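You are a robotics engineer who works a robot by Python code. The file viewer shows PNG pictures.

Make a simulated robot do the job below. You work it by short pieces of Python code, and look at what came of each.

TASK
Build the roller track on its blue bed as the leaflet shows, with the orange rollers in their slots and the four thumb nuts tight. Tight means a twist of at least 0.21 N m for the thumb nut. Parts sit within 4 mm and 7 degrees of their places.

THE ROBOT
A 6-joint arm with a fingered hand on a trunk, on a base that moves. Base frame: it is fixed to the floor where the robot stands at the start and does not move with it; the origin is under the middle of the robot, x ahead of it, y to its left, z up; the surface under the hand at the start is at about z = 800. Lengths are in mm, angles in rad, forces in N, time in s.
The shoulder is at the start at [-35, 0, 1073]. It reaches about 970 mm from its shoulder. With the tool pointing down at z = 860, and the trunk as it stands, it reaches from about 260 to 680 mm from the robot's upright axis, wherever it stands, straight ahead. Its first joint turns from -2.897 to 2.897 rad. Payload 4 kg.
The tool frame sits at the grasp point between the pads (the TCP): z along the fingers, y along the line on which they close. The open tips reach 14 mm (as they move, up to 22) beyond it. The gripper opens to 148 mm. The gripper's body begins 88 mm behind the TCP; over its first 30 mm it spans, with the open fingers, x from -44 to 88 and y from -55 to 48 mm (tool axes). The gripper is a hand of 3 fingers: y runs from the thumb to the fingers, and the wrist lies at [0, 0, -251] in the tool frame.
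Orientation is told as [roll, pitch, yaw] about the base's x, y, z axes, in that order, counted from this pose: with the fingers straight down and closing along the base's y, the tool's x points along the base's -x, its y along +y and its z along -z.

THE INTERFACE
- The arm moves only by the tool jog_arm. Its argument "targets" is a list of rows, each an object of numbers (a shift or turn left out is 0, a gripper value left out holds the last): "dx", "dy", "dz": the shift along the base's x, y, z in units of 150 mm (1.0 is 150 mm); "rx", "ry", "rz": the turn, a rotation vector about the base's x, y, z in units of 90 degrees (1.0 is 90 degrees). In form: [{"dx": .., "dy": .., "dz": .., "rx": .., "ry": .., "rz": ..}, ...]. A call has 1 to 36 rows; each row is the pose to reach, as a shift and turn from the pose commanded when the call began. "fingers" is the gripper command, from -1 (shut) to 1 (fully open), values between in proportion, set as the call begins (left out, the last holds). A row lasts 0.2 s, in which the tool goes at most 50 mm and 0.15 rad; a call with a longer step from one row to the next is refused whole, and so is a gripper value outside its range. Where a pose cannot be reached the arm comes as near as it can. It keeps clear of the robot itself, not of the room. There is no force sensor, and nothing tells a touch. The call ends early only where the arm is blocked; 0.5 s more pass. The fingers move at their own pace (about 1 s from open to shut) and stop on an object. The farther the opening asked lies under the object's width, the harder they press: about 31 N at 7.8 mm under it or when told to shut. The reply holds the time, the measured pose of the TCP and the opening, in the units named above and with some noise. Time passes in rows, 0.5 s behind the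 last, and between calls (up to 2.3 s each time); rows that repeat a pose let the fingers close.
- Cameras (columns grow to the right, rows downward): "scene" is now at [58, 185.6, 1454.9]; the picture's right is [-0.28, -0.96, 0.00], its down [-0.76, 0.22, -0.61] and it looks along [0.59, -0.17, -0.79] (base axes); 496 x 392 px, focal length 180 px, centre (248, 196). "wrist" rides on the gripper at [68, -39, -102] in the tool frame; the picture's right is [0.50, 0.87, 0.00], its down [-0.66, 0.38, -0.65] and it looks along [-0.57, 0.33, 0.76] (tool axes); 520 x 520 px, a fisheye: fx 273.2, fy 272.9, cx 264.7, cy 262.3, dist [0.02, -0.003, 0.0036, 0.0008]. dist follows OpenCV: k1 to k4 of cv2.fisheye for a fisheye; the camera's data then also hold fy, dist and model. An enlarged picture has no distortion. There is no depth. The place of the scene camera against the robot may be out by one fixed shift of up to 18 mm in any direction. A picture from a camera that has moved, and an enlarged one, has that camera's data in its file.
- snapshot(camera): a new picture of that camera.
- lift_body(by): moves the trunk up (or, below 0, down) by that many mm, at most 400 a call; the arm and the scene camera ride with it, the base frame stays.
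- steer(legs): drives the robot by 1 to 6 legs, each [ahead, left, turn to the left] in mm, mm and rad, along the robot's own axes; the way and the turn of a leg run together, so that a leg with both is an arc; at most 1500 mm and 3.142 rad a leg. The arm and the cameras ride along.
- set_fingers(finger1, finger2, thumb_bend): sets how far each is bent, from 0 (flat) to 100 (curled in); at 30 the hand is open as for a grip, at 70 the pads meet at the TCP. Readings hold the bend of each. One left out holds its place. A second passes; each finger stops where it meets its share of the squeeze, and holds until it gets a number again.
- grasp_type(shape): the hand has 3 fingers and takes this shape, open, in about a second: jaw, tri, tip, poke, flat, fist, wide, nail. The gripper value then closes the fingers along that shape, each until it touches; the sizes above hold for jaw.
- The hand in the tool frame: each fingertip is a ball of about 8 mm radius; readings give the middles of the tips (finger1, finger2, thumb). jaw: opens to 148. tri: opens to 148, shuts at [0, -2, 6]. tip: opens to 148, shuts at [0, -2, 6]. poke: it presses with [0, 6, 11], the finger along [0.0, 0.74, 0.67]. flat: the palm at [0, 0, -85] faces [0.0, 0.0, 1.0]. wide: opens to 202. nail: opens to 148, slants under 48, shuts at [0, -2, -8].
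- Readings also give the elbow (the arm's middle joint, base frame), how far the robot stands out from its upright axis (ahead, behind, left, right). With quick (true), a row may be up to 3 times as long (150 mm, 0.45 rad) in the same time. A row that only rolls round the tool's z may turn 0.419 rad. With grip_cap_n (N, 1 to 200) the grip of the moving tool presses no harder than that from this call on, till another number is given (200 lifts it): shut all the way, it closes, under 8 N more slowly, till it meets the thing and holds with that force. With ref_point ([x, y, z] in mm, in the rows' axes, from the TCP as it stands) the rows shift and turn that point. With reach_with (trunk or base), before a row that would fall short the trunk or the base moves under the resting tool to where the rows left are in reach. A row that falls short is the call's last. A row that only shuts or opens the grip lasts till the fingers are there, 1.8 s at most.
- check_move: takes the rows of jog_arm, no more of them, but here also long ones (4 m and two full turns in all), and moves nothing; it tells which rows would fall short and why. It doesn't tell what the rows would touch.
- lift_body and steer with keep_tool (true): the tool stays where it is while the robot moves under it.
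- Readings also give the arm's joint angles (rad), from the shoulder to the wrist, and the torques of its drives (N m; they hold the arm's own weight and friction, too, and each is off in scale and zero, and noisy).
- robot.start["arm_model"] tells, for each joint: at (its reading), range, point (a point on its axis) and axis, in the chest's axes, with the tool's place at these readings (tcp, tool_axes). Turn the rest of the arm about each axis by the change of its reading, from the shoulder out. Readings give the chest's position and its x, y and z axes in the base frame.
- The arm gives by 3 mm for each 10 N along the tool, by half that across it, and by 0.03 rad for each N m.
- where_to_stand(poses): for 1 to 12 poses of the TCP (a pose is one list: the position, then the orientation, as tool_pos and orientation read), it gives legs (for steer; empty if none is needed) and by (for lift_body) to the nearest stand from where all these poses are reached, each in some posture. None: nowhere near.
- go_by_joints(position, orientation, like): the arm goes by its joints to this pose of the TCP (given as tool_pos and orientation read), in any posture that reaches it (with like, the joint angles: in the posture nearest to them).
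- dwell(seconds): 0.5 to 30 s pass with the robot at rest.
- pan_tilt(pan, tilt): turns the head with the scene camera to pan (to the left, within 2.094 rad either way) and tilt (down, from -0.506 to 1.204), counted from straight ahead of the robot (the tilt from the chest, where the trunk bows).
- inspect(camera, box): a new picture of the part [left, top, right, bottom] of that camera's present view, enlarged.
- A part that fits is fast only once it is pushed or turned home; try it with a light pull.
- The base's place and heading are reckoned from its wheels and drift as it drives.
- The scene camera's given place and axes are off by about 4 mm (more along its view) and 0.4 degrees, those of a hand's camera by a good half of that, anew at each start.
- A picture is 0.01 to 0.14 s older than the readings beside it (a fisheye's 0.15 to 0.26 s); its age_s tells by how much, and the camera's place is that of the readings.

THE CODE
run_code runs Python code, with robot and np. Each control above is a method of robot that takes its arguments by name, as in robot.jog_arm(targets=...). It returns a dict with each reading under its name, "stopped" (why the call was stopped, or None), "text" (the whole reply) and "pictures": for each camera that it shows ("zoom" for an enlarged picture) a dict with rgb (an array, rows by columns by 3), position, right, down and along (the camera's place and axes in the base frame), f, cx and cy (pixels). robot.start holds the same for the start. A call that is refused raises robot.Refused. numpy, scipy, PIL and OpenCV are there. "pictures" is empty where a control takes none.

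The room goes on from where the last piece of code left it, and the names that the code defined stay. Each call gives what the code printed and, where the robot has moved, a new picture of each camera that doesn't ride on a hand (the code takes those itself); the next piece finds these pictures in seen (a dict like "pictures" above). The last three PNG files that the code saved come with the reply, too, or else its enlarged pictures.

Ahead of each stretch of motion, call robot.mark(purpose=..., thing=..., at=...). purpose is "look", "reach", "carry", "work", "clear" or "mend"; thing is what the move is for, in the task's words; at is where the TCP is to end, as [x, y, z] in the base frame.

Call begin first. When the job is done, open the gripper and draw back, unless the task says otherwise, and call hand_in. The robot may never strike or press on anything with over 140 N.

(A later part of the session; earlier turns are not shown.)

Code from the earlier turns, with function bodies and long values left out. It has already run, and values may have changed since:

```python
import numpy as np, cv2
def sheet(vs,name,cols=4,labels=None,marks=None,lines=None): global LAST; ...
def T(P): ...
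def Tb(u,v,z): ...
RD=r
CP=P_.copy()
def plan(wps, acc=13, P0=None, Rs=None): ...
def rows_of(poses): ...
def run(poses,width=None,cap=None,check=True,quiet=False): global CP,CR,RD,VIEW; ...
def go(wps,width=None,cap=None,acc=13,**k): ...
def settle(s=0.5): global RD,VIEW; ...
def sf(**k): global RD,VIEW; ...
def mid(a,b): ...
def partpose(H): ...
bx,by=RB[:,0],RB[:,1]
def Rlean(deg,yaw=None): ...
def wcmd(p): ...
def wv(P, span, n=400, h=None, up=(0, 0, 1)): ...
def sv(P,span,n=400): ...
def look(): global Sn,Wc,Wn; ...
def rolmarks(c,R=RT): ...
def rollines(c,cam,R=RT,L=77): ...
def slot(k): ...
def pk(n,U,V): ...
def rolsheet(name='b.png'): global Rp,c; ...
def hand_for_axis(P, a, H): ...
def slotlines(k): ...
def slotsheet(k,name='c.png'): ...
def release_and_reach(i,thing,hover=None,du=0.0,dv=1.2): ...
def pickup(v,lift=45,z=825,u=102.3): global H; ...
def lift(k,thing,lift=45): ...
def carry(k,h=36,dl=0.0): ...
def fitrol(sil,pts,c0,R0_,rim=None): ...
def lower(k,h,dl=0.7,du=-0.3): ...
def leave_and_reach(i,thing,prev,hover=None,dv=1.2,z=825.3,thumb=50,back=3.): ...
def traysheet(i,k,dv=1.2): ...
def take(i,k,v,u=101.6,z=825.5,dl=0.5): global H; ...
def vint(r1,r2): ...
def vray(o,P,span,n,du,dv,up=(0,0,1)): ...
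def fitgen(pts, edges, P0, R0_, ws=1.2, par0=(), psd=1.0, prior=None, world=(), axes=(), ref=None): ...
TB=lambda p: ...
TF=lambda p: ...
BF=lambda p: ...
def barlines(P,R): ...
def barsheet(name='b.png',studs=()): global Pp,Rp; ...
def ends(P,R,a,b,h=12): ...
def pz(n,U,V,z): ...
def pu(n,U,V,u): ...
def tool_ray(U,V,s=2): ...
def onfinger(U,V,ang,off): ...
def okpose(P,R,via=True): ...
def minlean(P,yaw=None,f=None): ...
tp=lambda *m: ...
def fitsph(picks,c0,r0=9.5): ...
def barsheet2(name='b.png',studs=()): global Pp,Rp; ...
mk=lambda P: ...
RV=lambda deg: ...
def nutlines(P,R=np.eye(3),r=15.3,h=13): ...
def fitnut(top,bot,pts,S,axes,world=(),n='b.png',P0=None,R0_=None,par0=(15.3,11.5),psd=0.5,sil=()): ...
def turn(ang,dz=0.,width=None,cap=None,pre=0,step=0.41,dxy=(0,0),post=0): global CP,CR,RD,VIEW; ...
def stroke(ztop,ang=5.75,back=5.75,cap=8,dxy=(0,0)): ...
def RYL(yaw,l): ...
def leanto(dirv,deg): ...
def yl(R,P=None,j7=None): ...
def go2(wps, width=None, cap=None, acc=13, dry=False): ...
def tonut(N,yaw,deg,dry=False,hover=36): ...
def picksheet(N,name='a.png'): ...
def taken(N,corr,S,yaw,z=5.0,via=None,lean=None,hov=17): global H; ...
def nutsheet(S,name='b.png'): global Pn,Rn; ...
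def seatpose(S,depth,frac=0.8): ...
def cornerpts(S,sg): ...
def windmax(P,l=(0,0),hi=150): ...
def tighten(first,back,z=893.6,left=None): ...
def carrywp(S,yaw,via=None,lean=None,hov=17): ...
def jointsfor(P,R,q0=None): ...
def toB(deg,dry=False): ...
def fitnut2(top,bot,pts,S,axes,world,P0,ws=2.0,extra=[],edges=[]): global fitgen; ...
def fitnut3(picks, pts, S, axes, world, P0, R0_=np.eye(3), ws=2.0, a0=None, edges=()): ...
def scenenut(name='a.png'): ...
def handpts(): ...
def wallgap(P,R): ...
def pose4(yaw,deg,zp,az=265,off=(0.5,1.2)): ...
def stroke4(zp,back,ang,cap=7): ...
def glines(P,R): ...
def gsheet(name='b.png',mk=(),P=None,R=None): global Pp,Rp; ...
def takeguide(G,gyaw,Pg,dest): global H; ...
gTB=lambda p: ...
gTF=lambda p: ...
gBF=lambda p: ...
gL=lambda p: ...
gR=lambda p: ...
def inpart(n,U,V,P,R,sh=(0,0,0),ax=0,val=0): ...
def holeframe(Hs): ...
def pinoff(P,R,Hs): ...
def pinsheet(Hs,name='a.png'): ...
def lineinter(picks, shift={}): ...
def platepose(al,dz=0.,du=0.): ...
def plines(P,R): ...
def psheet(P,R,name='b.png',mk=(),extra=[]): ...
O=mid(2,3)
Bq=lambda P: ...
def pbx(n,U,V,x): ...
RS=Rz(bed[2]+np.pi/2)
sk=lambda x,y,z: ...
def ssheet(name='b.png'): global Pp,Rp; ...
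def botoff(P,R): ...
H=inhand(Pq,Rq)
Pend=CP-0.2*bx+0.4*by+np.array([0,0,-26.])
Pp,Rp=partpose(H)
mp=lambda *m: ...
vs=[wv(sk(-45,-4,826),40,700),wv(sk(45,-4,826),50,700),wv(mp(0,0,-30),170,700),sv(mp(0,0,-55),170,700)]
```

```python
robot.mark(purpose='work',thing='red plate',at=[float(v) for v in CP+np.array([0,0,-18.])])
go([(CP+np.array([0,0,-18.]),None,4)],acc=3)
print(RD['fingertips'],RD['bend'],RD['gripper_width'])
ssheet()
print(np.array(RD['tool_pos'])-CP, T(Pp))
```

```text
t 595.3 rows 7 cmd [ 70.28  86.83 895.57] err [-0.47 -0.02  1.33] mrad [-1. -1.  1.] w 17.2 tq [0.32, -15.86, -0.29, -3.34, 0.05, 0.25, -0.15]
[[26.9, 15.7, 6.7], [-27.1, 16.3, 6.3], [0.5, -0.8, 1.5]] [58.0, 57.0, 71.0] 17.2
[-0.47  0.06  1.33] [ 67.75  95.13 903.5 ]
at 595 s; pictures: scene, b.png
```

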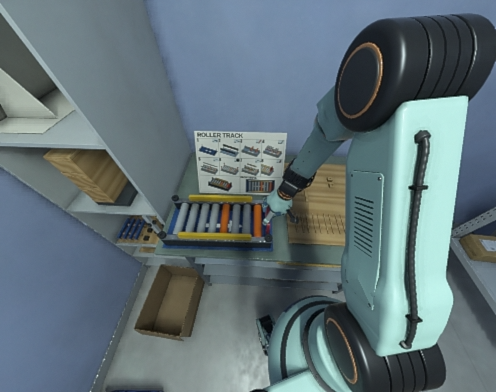

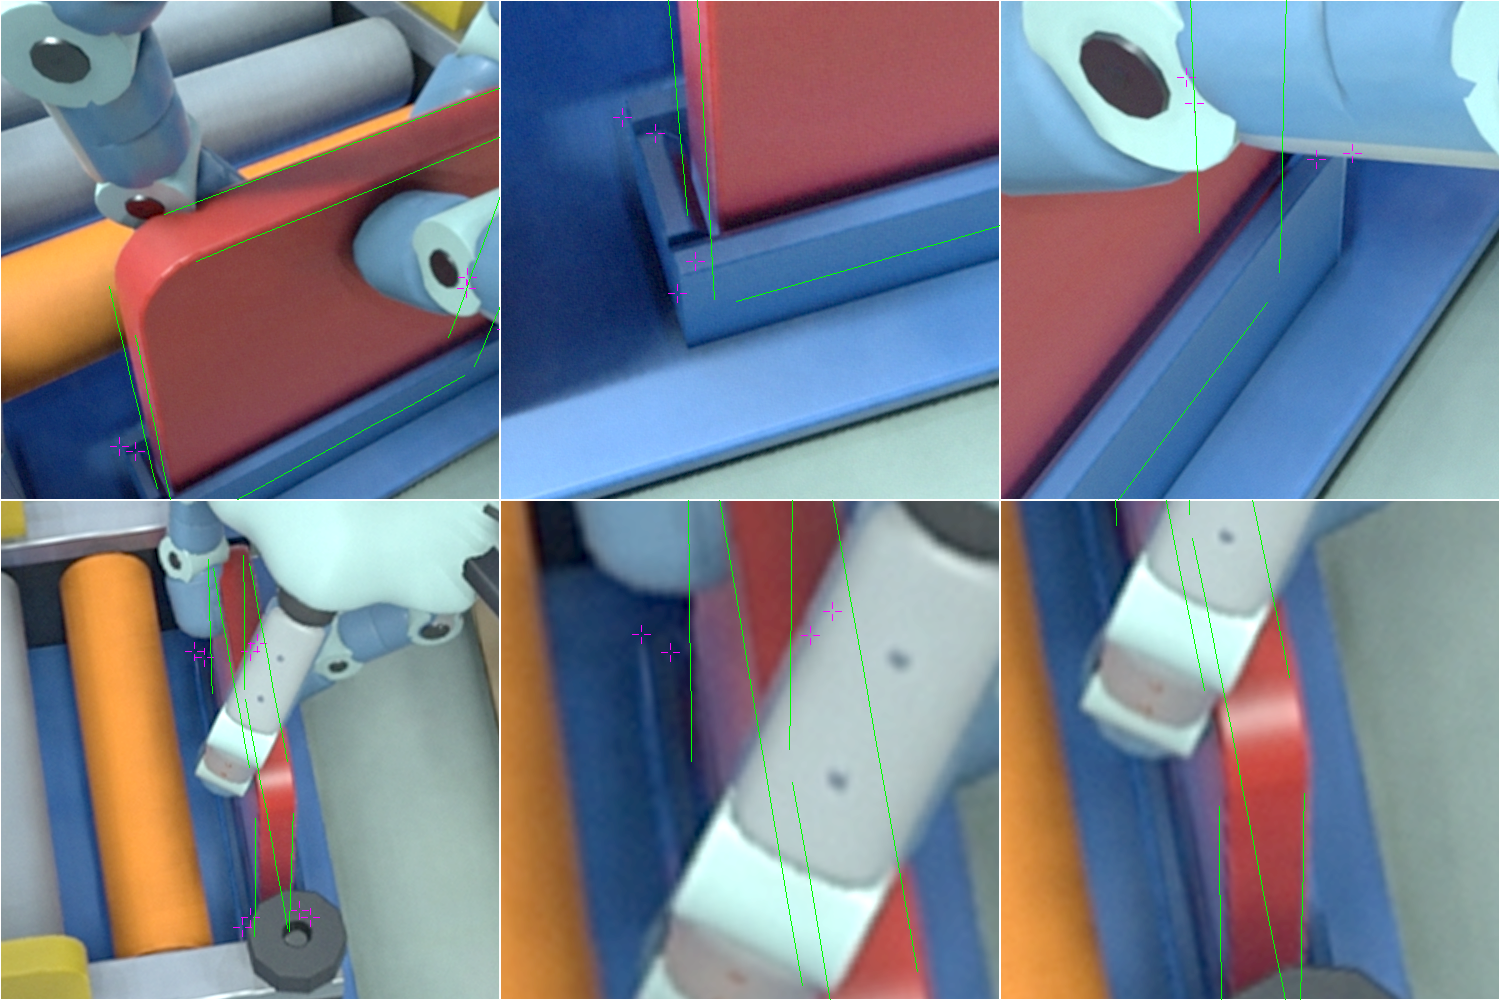

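```python
z0=RD['tool_pos'][2]
go([(CP+np.array([0,0,-3.5]),None,3)],acc=3)
print(RD['fingertips'],RD['bend'],RD['gripper_width'])
ssheet()
print(np.array(RD['tool_pos'])-CP, RD['tool_pos'][2]-z0, T(Pp))
```

```text
t 596.2 rows 3 cmd [ 70.28  86.83 892.07] err [0.68 0.99 3.83] mrad [ 3. -2. -0.] w 17.1 tq [0.26, -13.26, -0.09, -2.16, -0.25, -0.18, -0.07]
[[26.9, 15.7, 6.7], [-27.4, 17.3, 6.7], [0.1, -0.5, 0.2]] [58.0, 57.0, 71.0] 17.1
[0.83 0.86 3.83] -1.0 [ 67.75  95.13 900.  ]
at 596 s; pictures: scene, b.png
```

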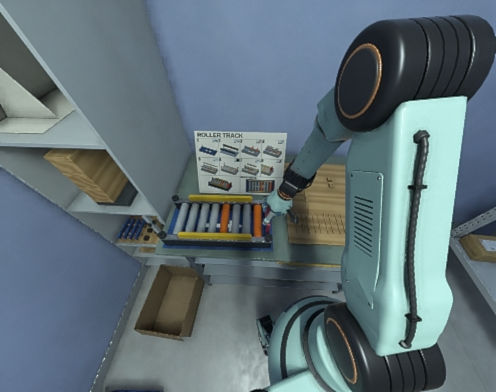

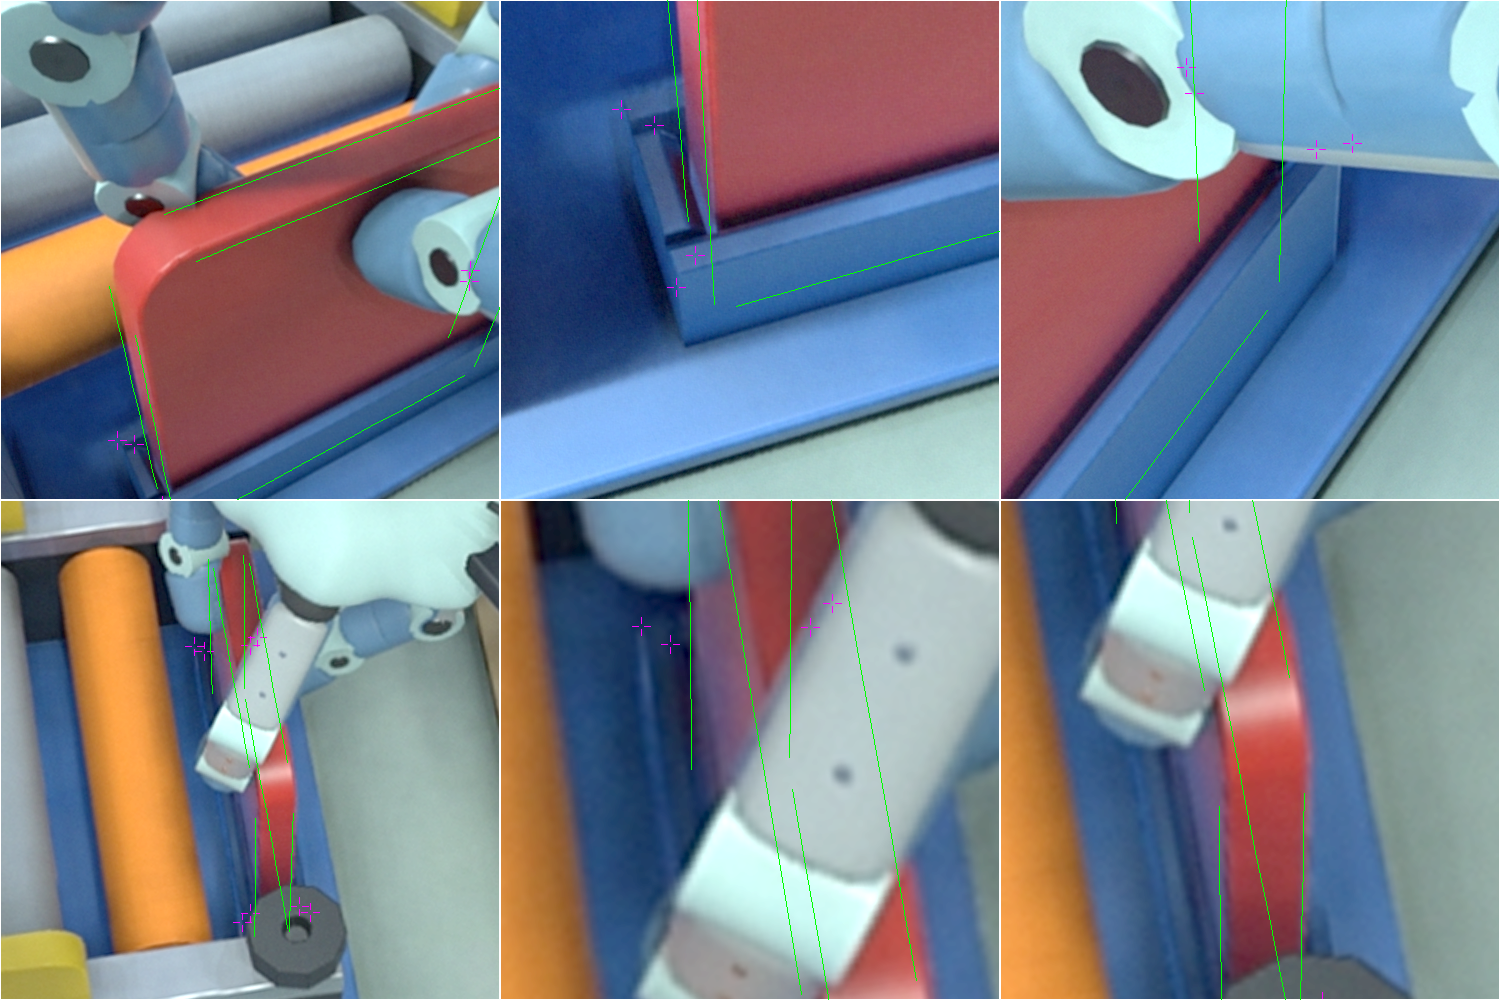

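```python
Pclear=Tb(90,-110,1010)
robot.mark(purpose='clear',thing='red plate',at=[float(v) for v in Pclear])
go([(CP+np.array([0,0,3.8]),None,4)],acc=4)
sf(finger1=50,finger2=50,thumb_bend=60)
ssheet()
```

```text
t 596.9 rows 3 cmd [ 70.28  86.83 895.87] err [-0.16 -0.07  0.83] mrad [ 1. -2. -0.] w 17.2 tq [0.57, -18.6, 0.01, -3.45, 0.04, 0.19, 0.03]
t 598.1 None [[39.6, 23.2, 5.6], [-38.3, 23.1, 6.6], [0.0, -25.6, 5.6]] [50.0, 50.0, 60.0] 47.8
at 598 s; pictures: scene, b.png
```

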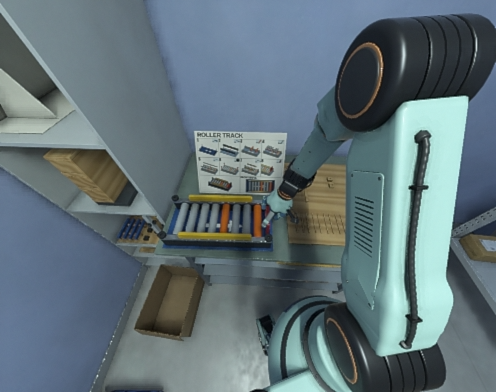

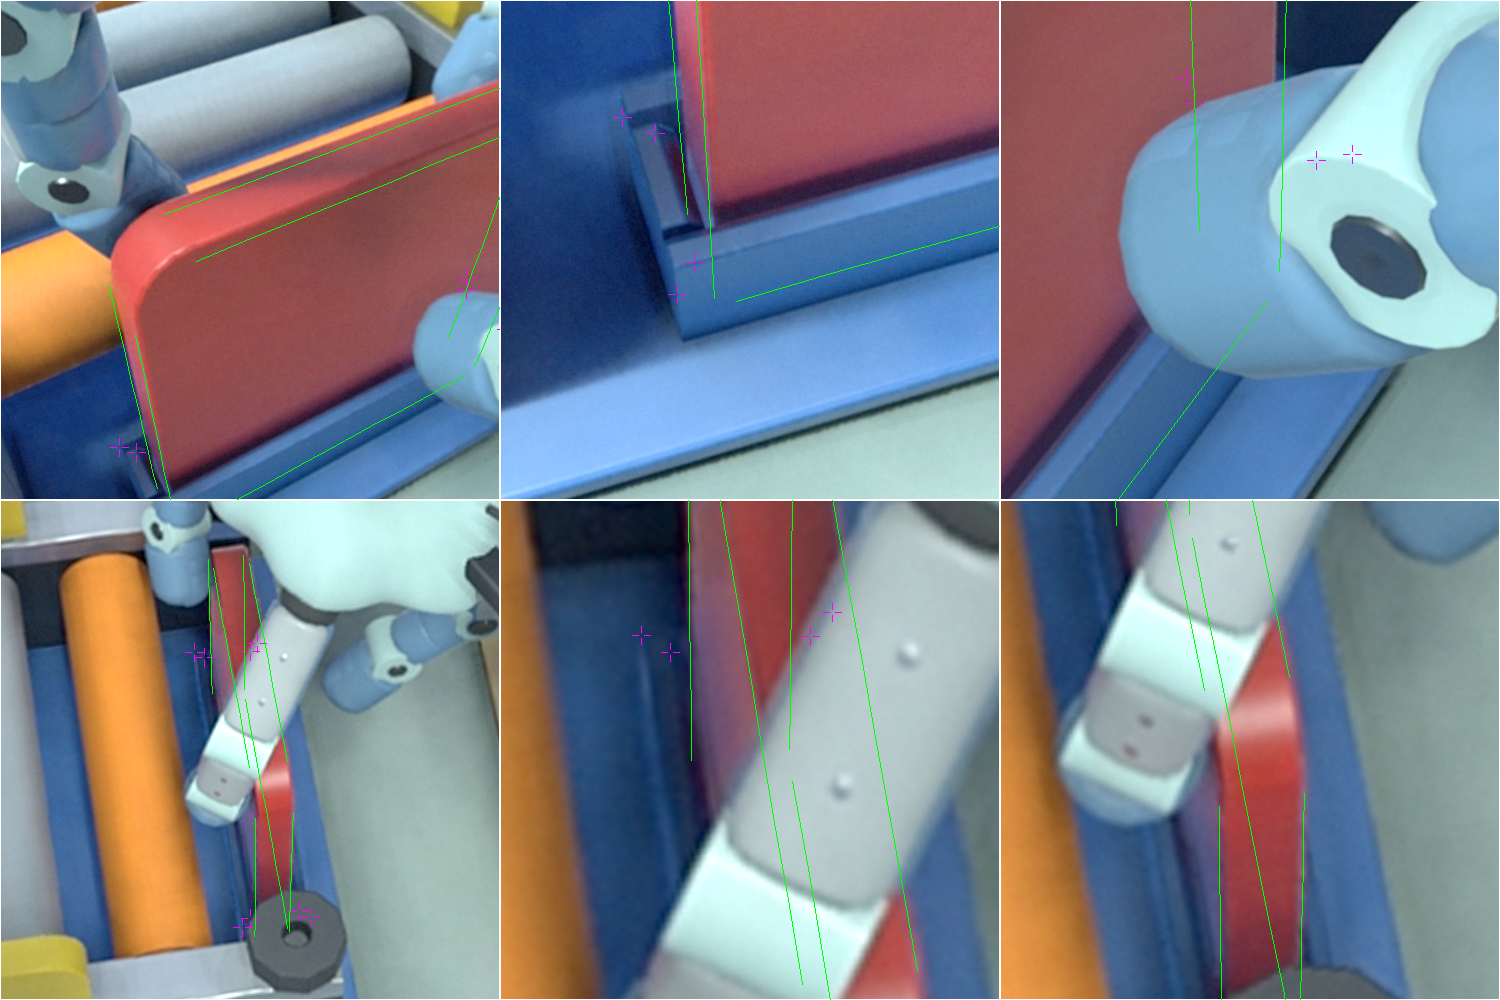

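```python
up=CP+1.5*by+np.array([0,0,95.])
Pclear=Tb(75,-70,1020)
robot.mark(purpose='clear',thing='red plate',at=[float(v) for v in Pclear])
wps=[(up,None,30,40),(Pclear,None,40,0)]
ps=plan(wps,10)
print(len(ps),[T(p[0]).round(0).tolist() for p in ps])
print(robot.check_move(targets=rows_of(ps))['text'])
```

```text
12 [[70.0, 87.0, 900.0], [70.0, 87.0, 914.0], [70.0, 87.0, 936.0], [70.0, 86.0, 965.0], [71.0, 70.0, 990.0], [72.0, 41.0, 1000.0], [73.0, 7.0, 1006.0], [74.0, -20.0, 1011.0], [74.0, -42.0, 1015.0], [75.0, -58.0, 1018.0], [75.0, -67.0, 1019.0], [75.0, -70.0, 1020.0]]
every row is in reach
fingertips at the last pose, as now bent (base frame): [[431.0, -43.0, 1020.0], [508.0, -54.0, 1020.0], [462.0, -96.0, 1008.0]]
at 598 s; pictures: scene
```

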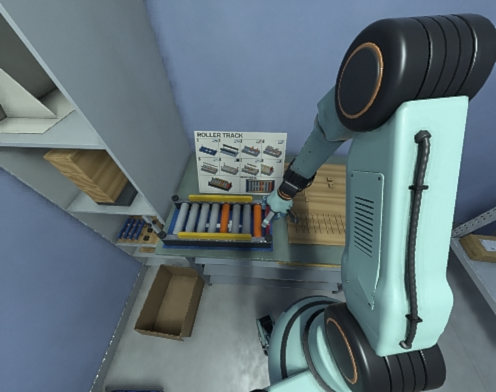

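```python
run(ps,width=120)
look()
c=mid(1,3); print(T(c))
vs=[sv(np.r_[c[:2],850],560,900),wv(np.r_[c[:2],850],480,900)]
sheet(vs,'a.png',cols=2)
print(RD['text'])
```

```text
t 600.7 rows 12 cmd [  75.  -70. 1020.] err [-0.95 -0.62  0.  ] mrad [ 1. -2.  1.] w 119.0 tq [-0.18, -14.07, 0.45, -5.31, 0.1, 0.21, 0.0]
[ 62.2  299.41 884.49]
time: 600.7
tool_pos: [464.8, -72.2, 1020.0]
orientation: [0.26, -0.001, -0.148]
gripper_width: 119.0
shape: jaw
bend: [38.0, 38.0, 38.0]
fingertips: [[60.0, 33.6, 5.7], [-58.8, 33.5, 6.1], [0.3, -67.9, 6.4]]
joint angles: [0.569, 0.199, 0.0, 2.131, 0.424, 0.833, -2.119]
joint torques: [-0.18, -14.07, 0.45, -5.31, 0.1, 0.21, 0.0]
elbow: [221.4, -28.8, 1493.0]
joints allow a turn about the tool's z of: [5.061, -0.873]
trunk travel left (down, up): [-295.0, 22.0]
robot x, y, heading: [95.1, 13.5, 0.176]
stands out: [427.0, 260.0, 351.0, 272.0]
chest position: [53.9, 4.3, 1150.9]
chest axes: [[0.9788, 0.1758, -0.1052], [-0.1768, 0.9842, 0.0001], [0.1036, 0.0185, 0.9944]]
head pan, tilt: [-0.286, 0.913]
at 601 s; pictures: scene, a.png
```

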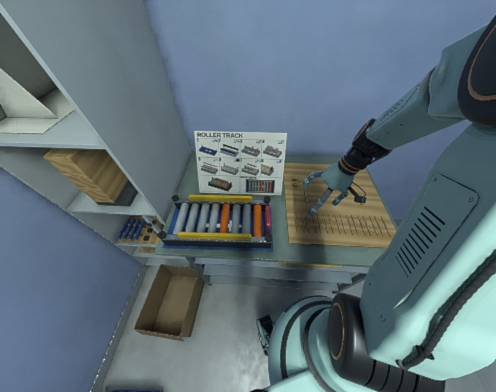

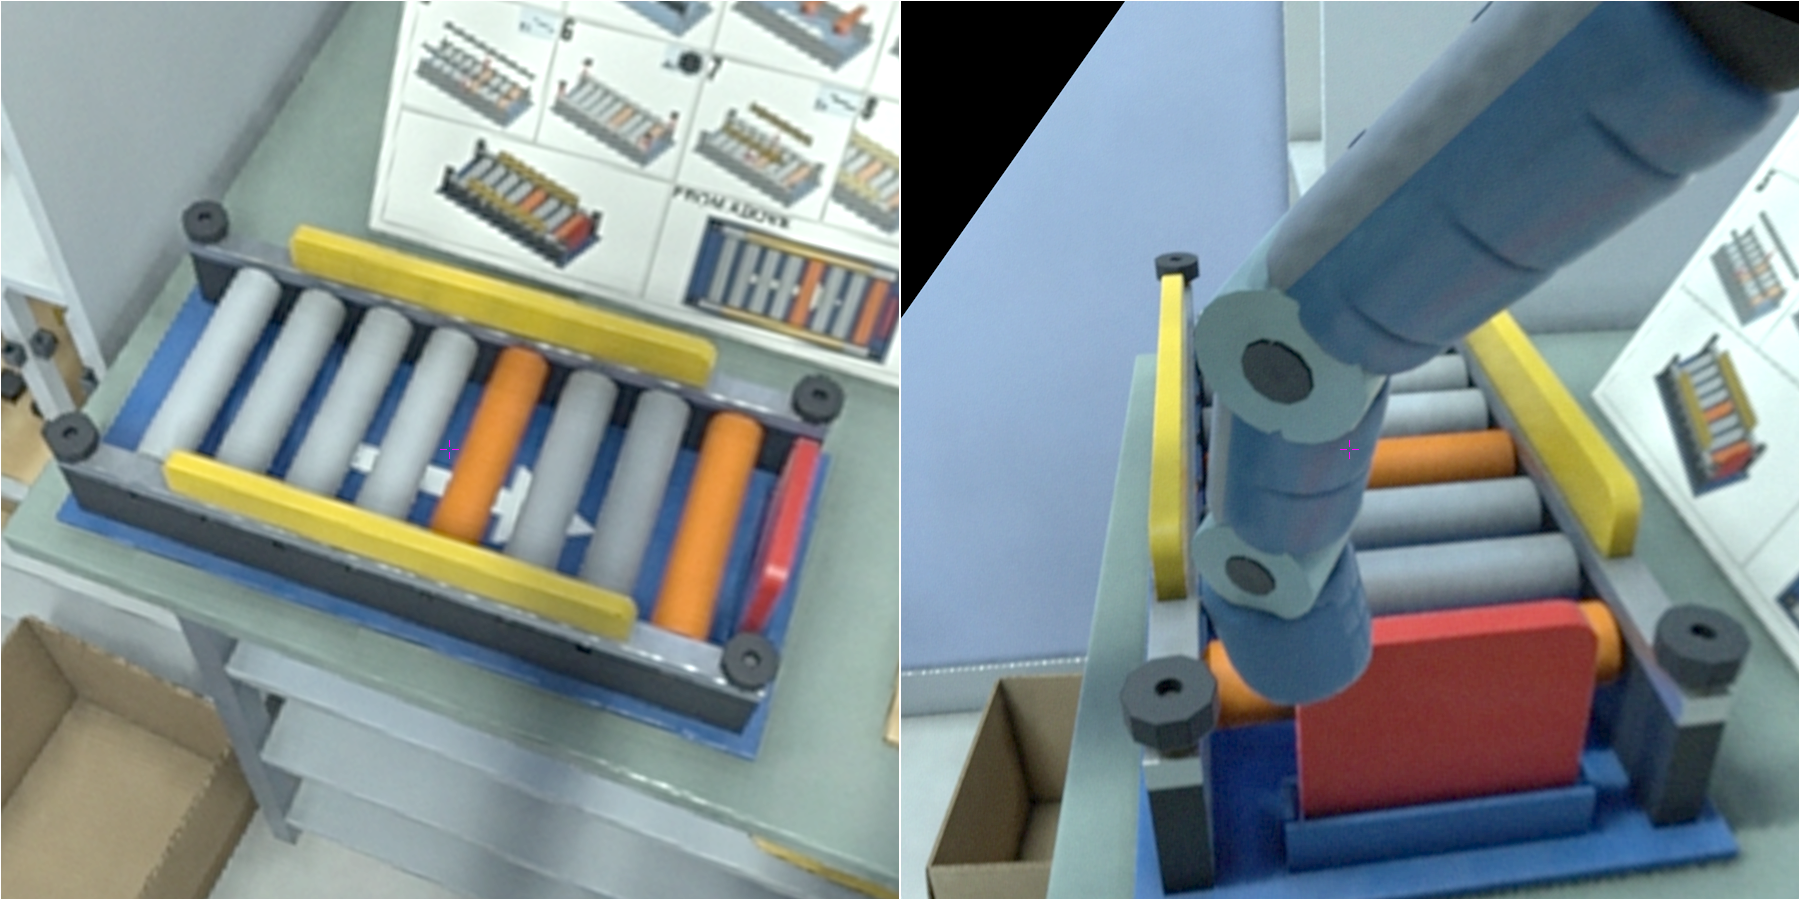

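```python
look()
Pt=np.r_[O[:2],904.4]
vs=[wv(sk(0,0,860),170,700),wv(Tb(-21.6,92.5,872),70,700),wv(Tb(158,97,872),70,700),sv(Tb(280,220,900),480,700),sv(Tb(110,-200,805),620,700),sv(sk(0,0,860),220,700)]
fr=lambda v,L:[m for m in L if (m-v['position'])@v['along']>20]
sheet(vs,'a.png',cols=3,lines=[[l_ for l_ in (fr(v,L) for L in plines(Pt,RS)) if len(l_)>1] if i in (0,5) else [] for i,v in enumerate(vs)])
vs=[sv(Tb(-33,502,872),90,600),sv(Tb(146,506,872),90,600),sv(Tb(-21.6,92.5,872),90,600),sv(Tb(158,97,872),90,600),sv(Tb(-27,300,872),220,600),sv(Tb(152,300,872),220,600)]
sheet(vs,'b.png',cols=3)
```

```text
at 601 s; pictures: b.png
```

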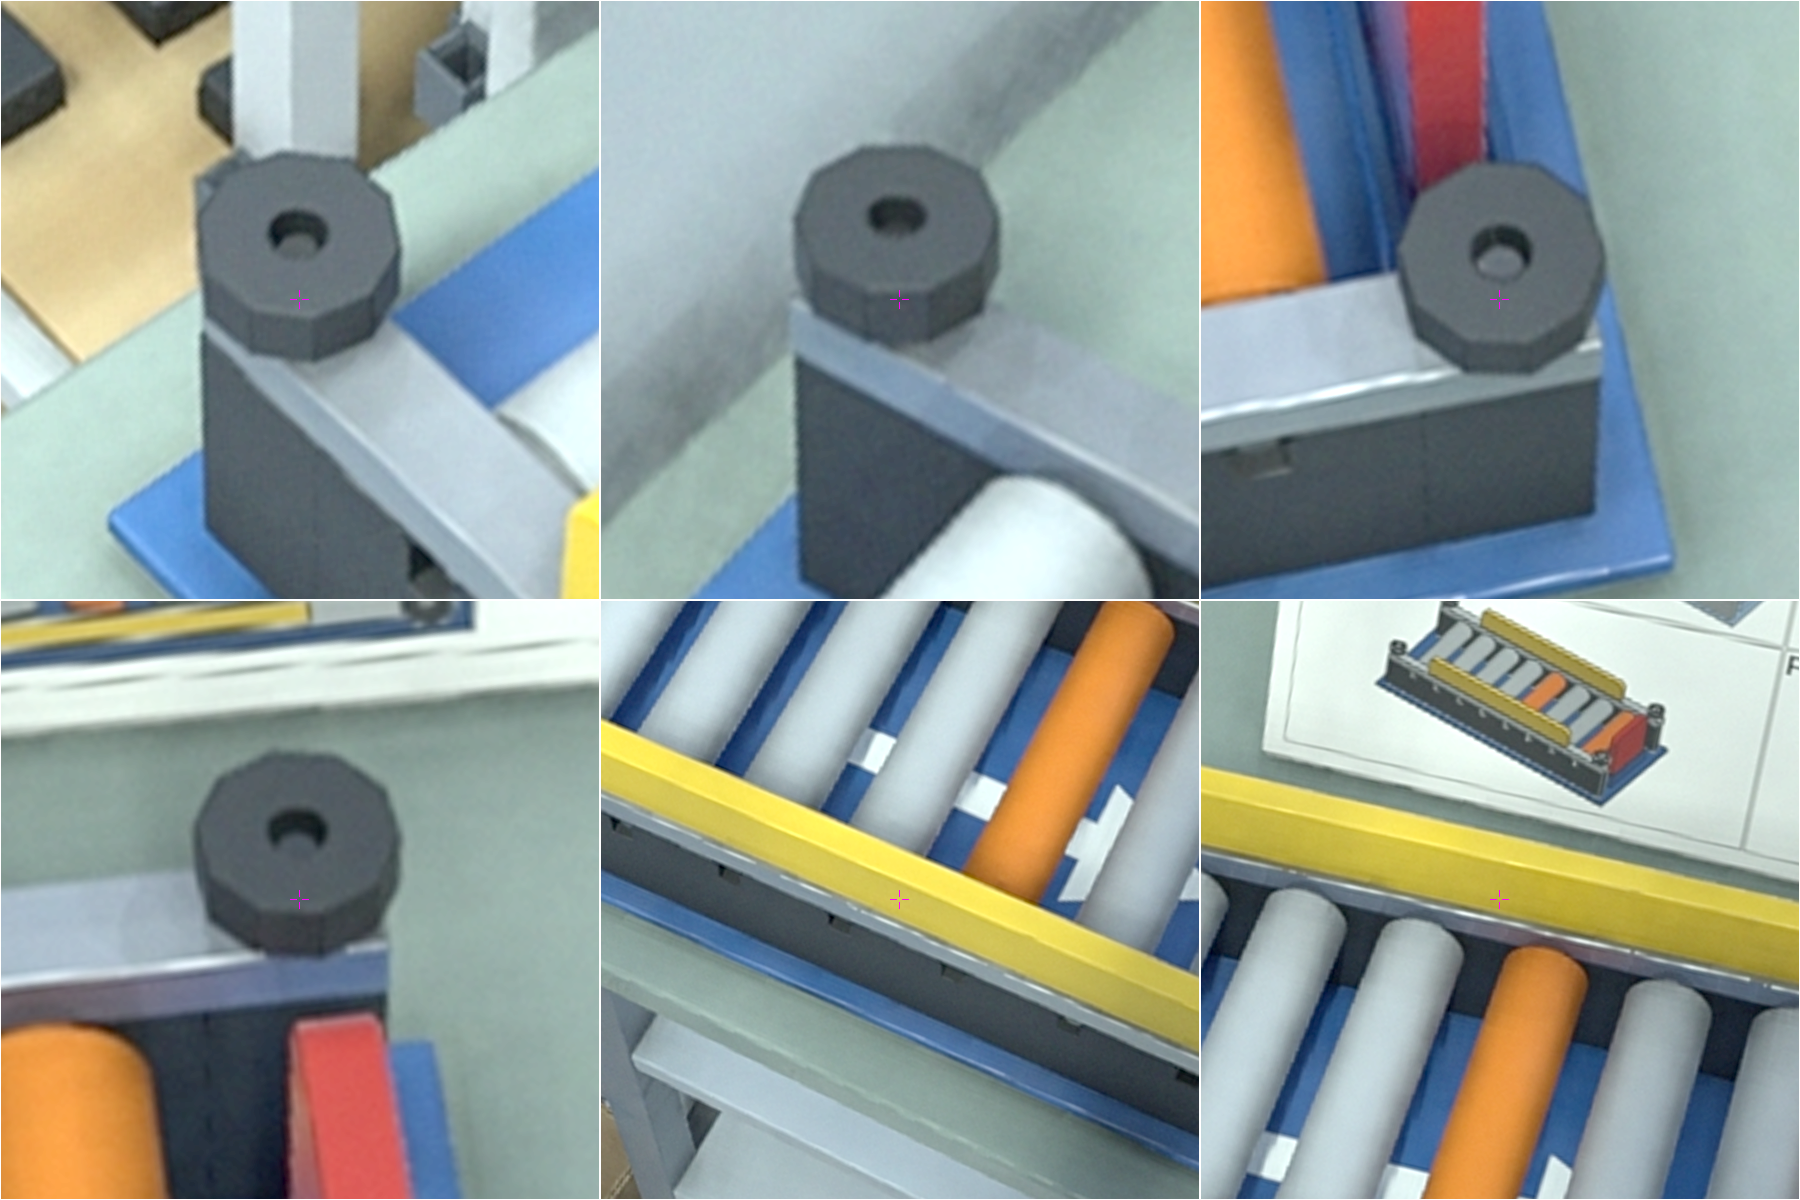

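```python
vs=[wv(sk(0,0,860),170,600),wv(Tb(-21.6,92.5,872),70,600),wv(Tb(158,97,872),70,600),sv(Tb(280,220,900),480,600),sv(Tb(110,-200,805),620,600),sv(sk(0,0,860),220,600)]
sheet(vs,'c.png',cols=3,lines=[[l_ for l_ in (fr(v,L) for L in plines(Pt,RS)) if len(l_)>1] if i in (0,5) else [] for i,v in enumerate(vs)])
```

```text
at 601 s; pictures: c.png
```

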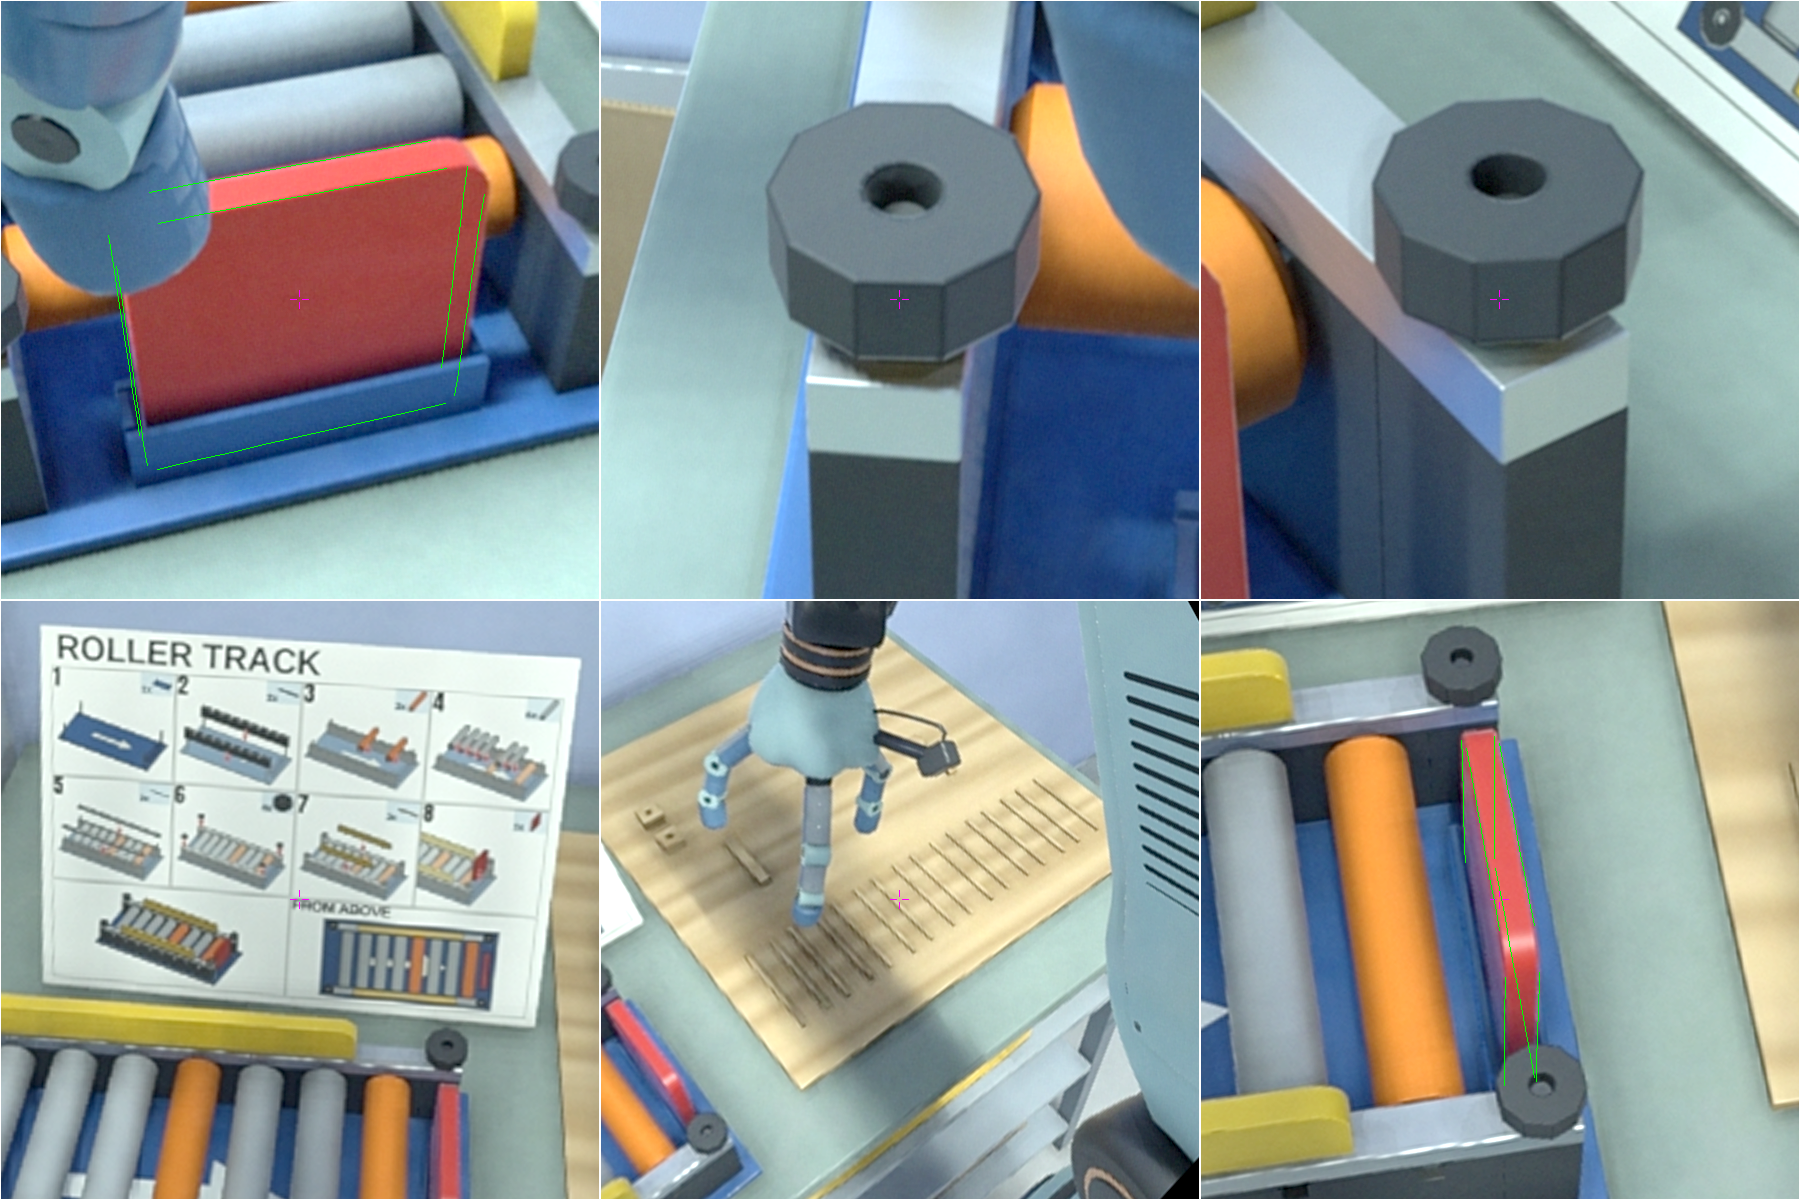

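Request:
hand_in()

```text
Handed in.
```

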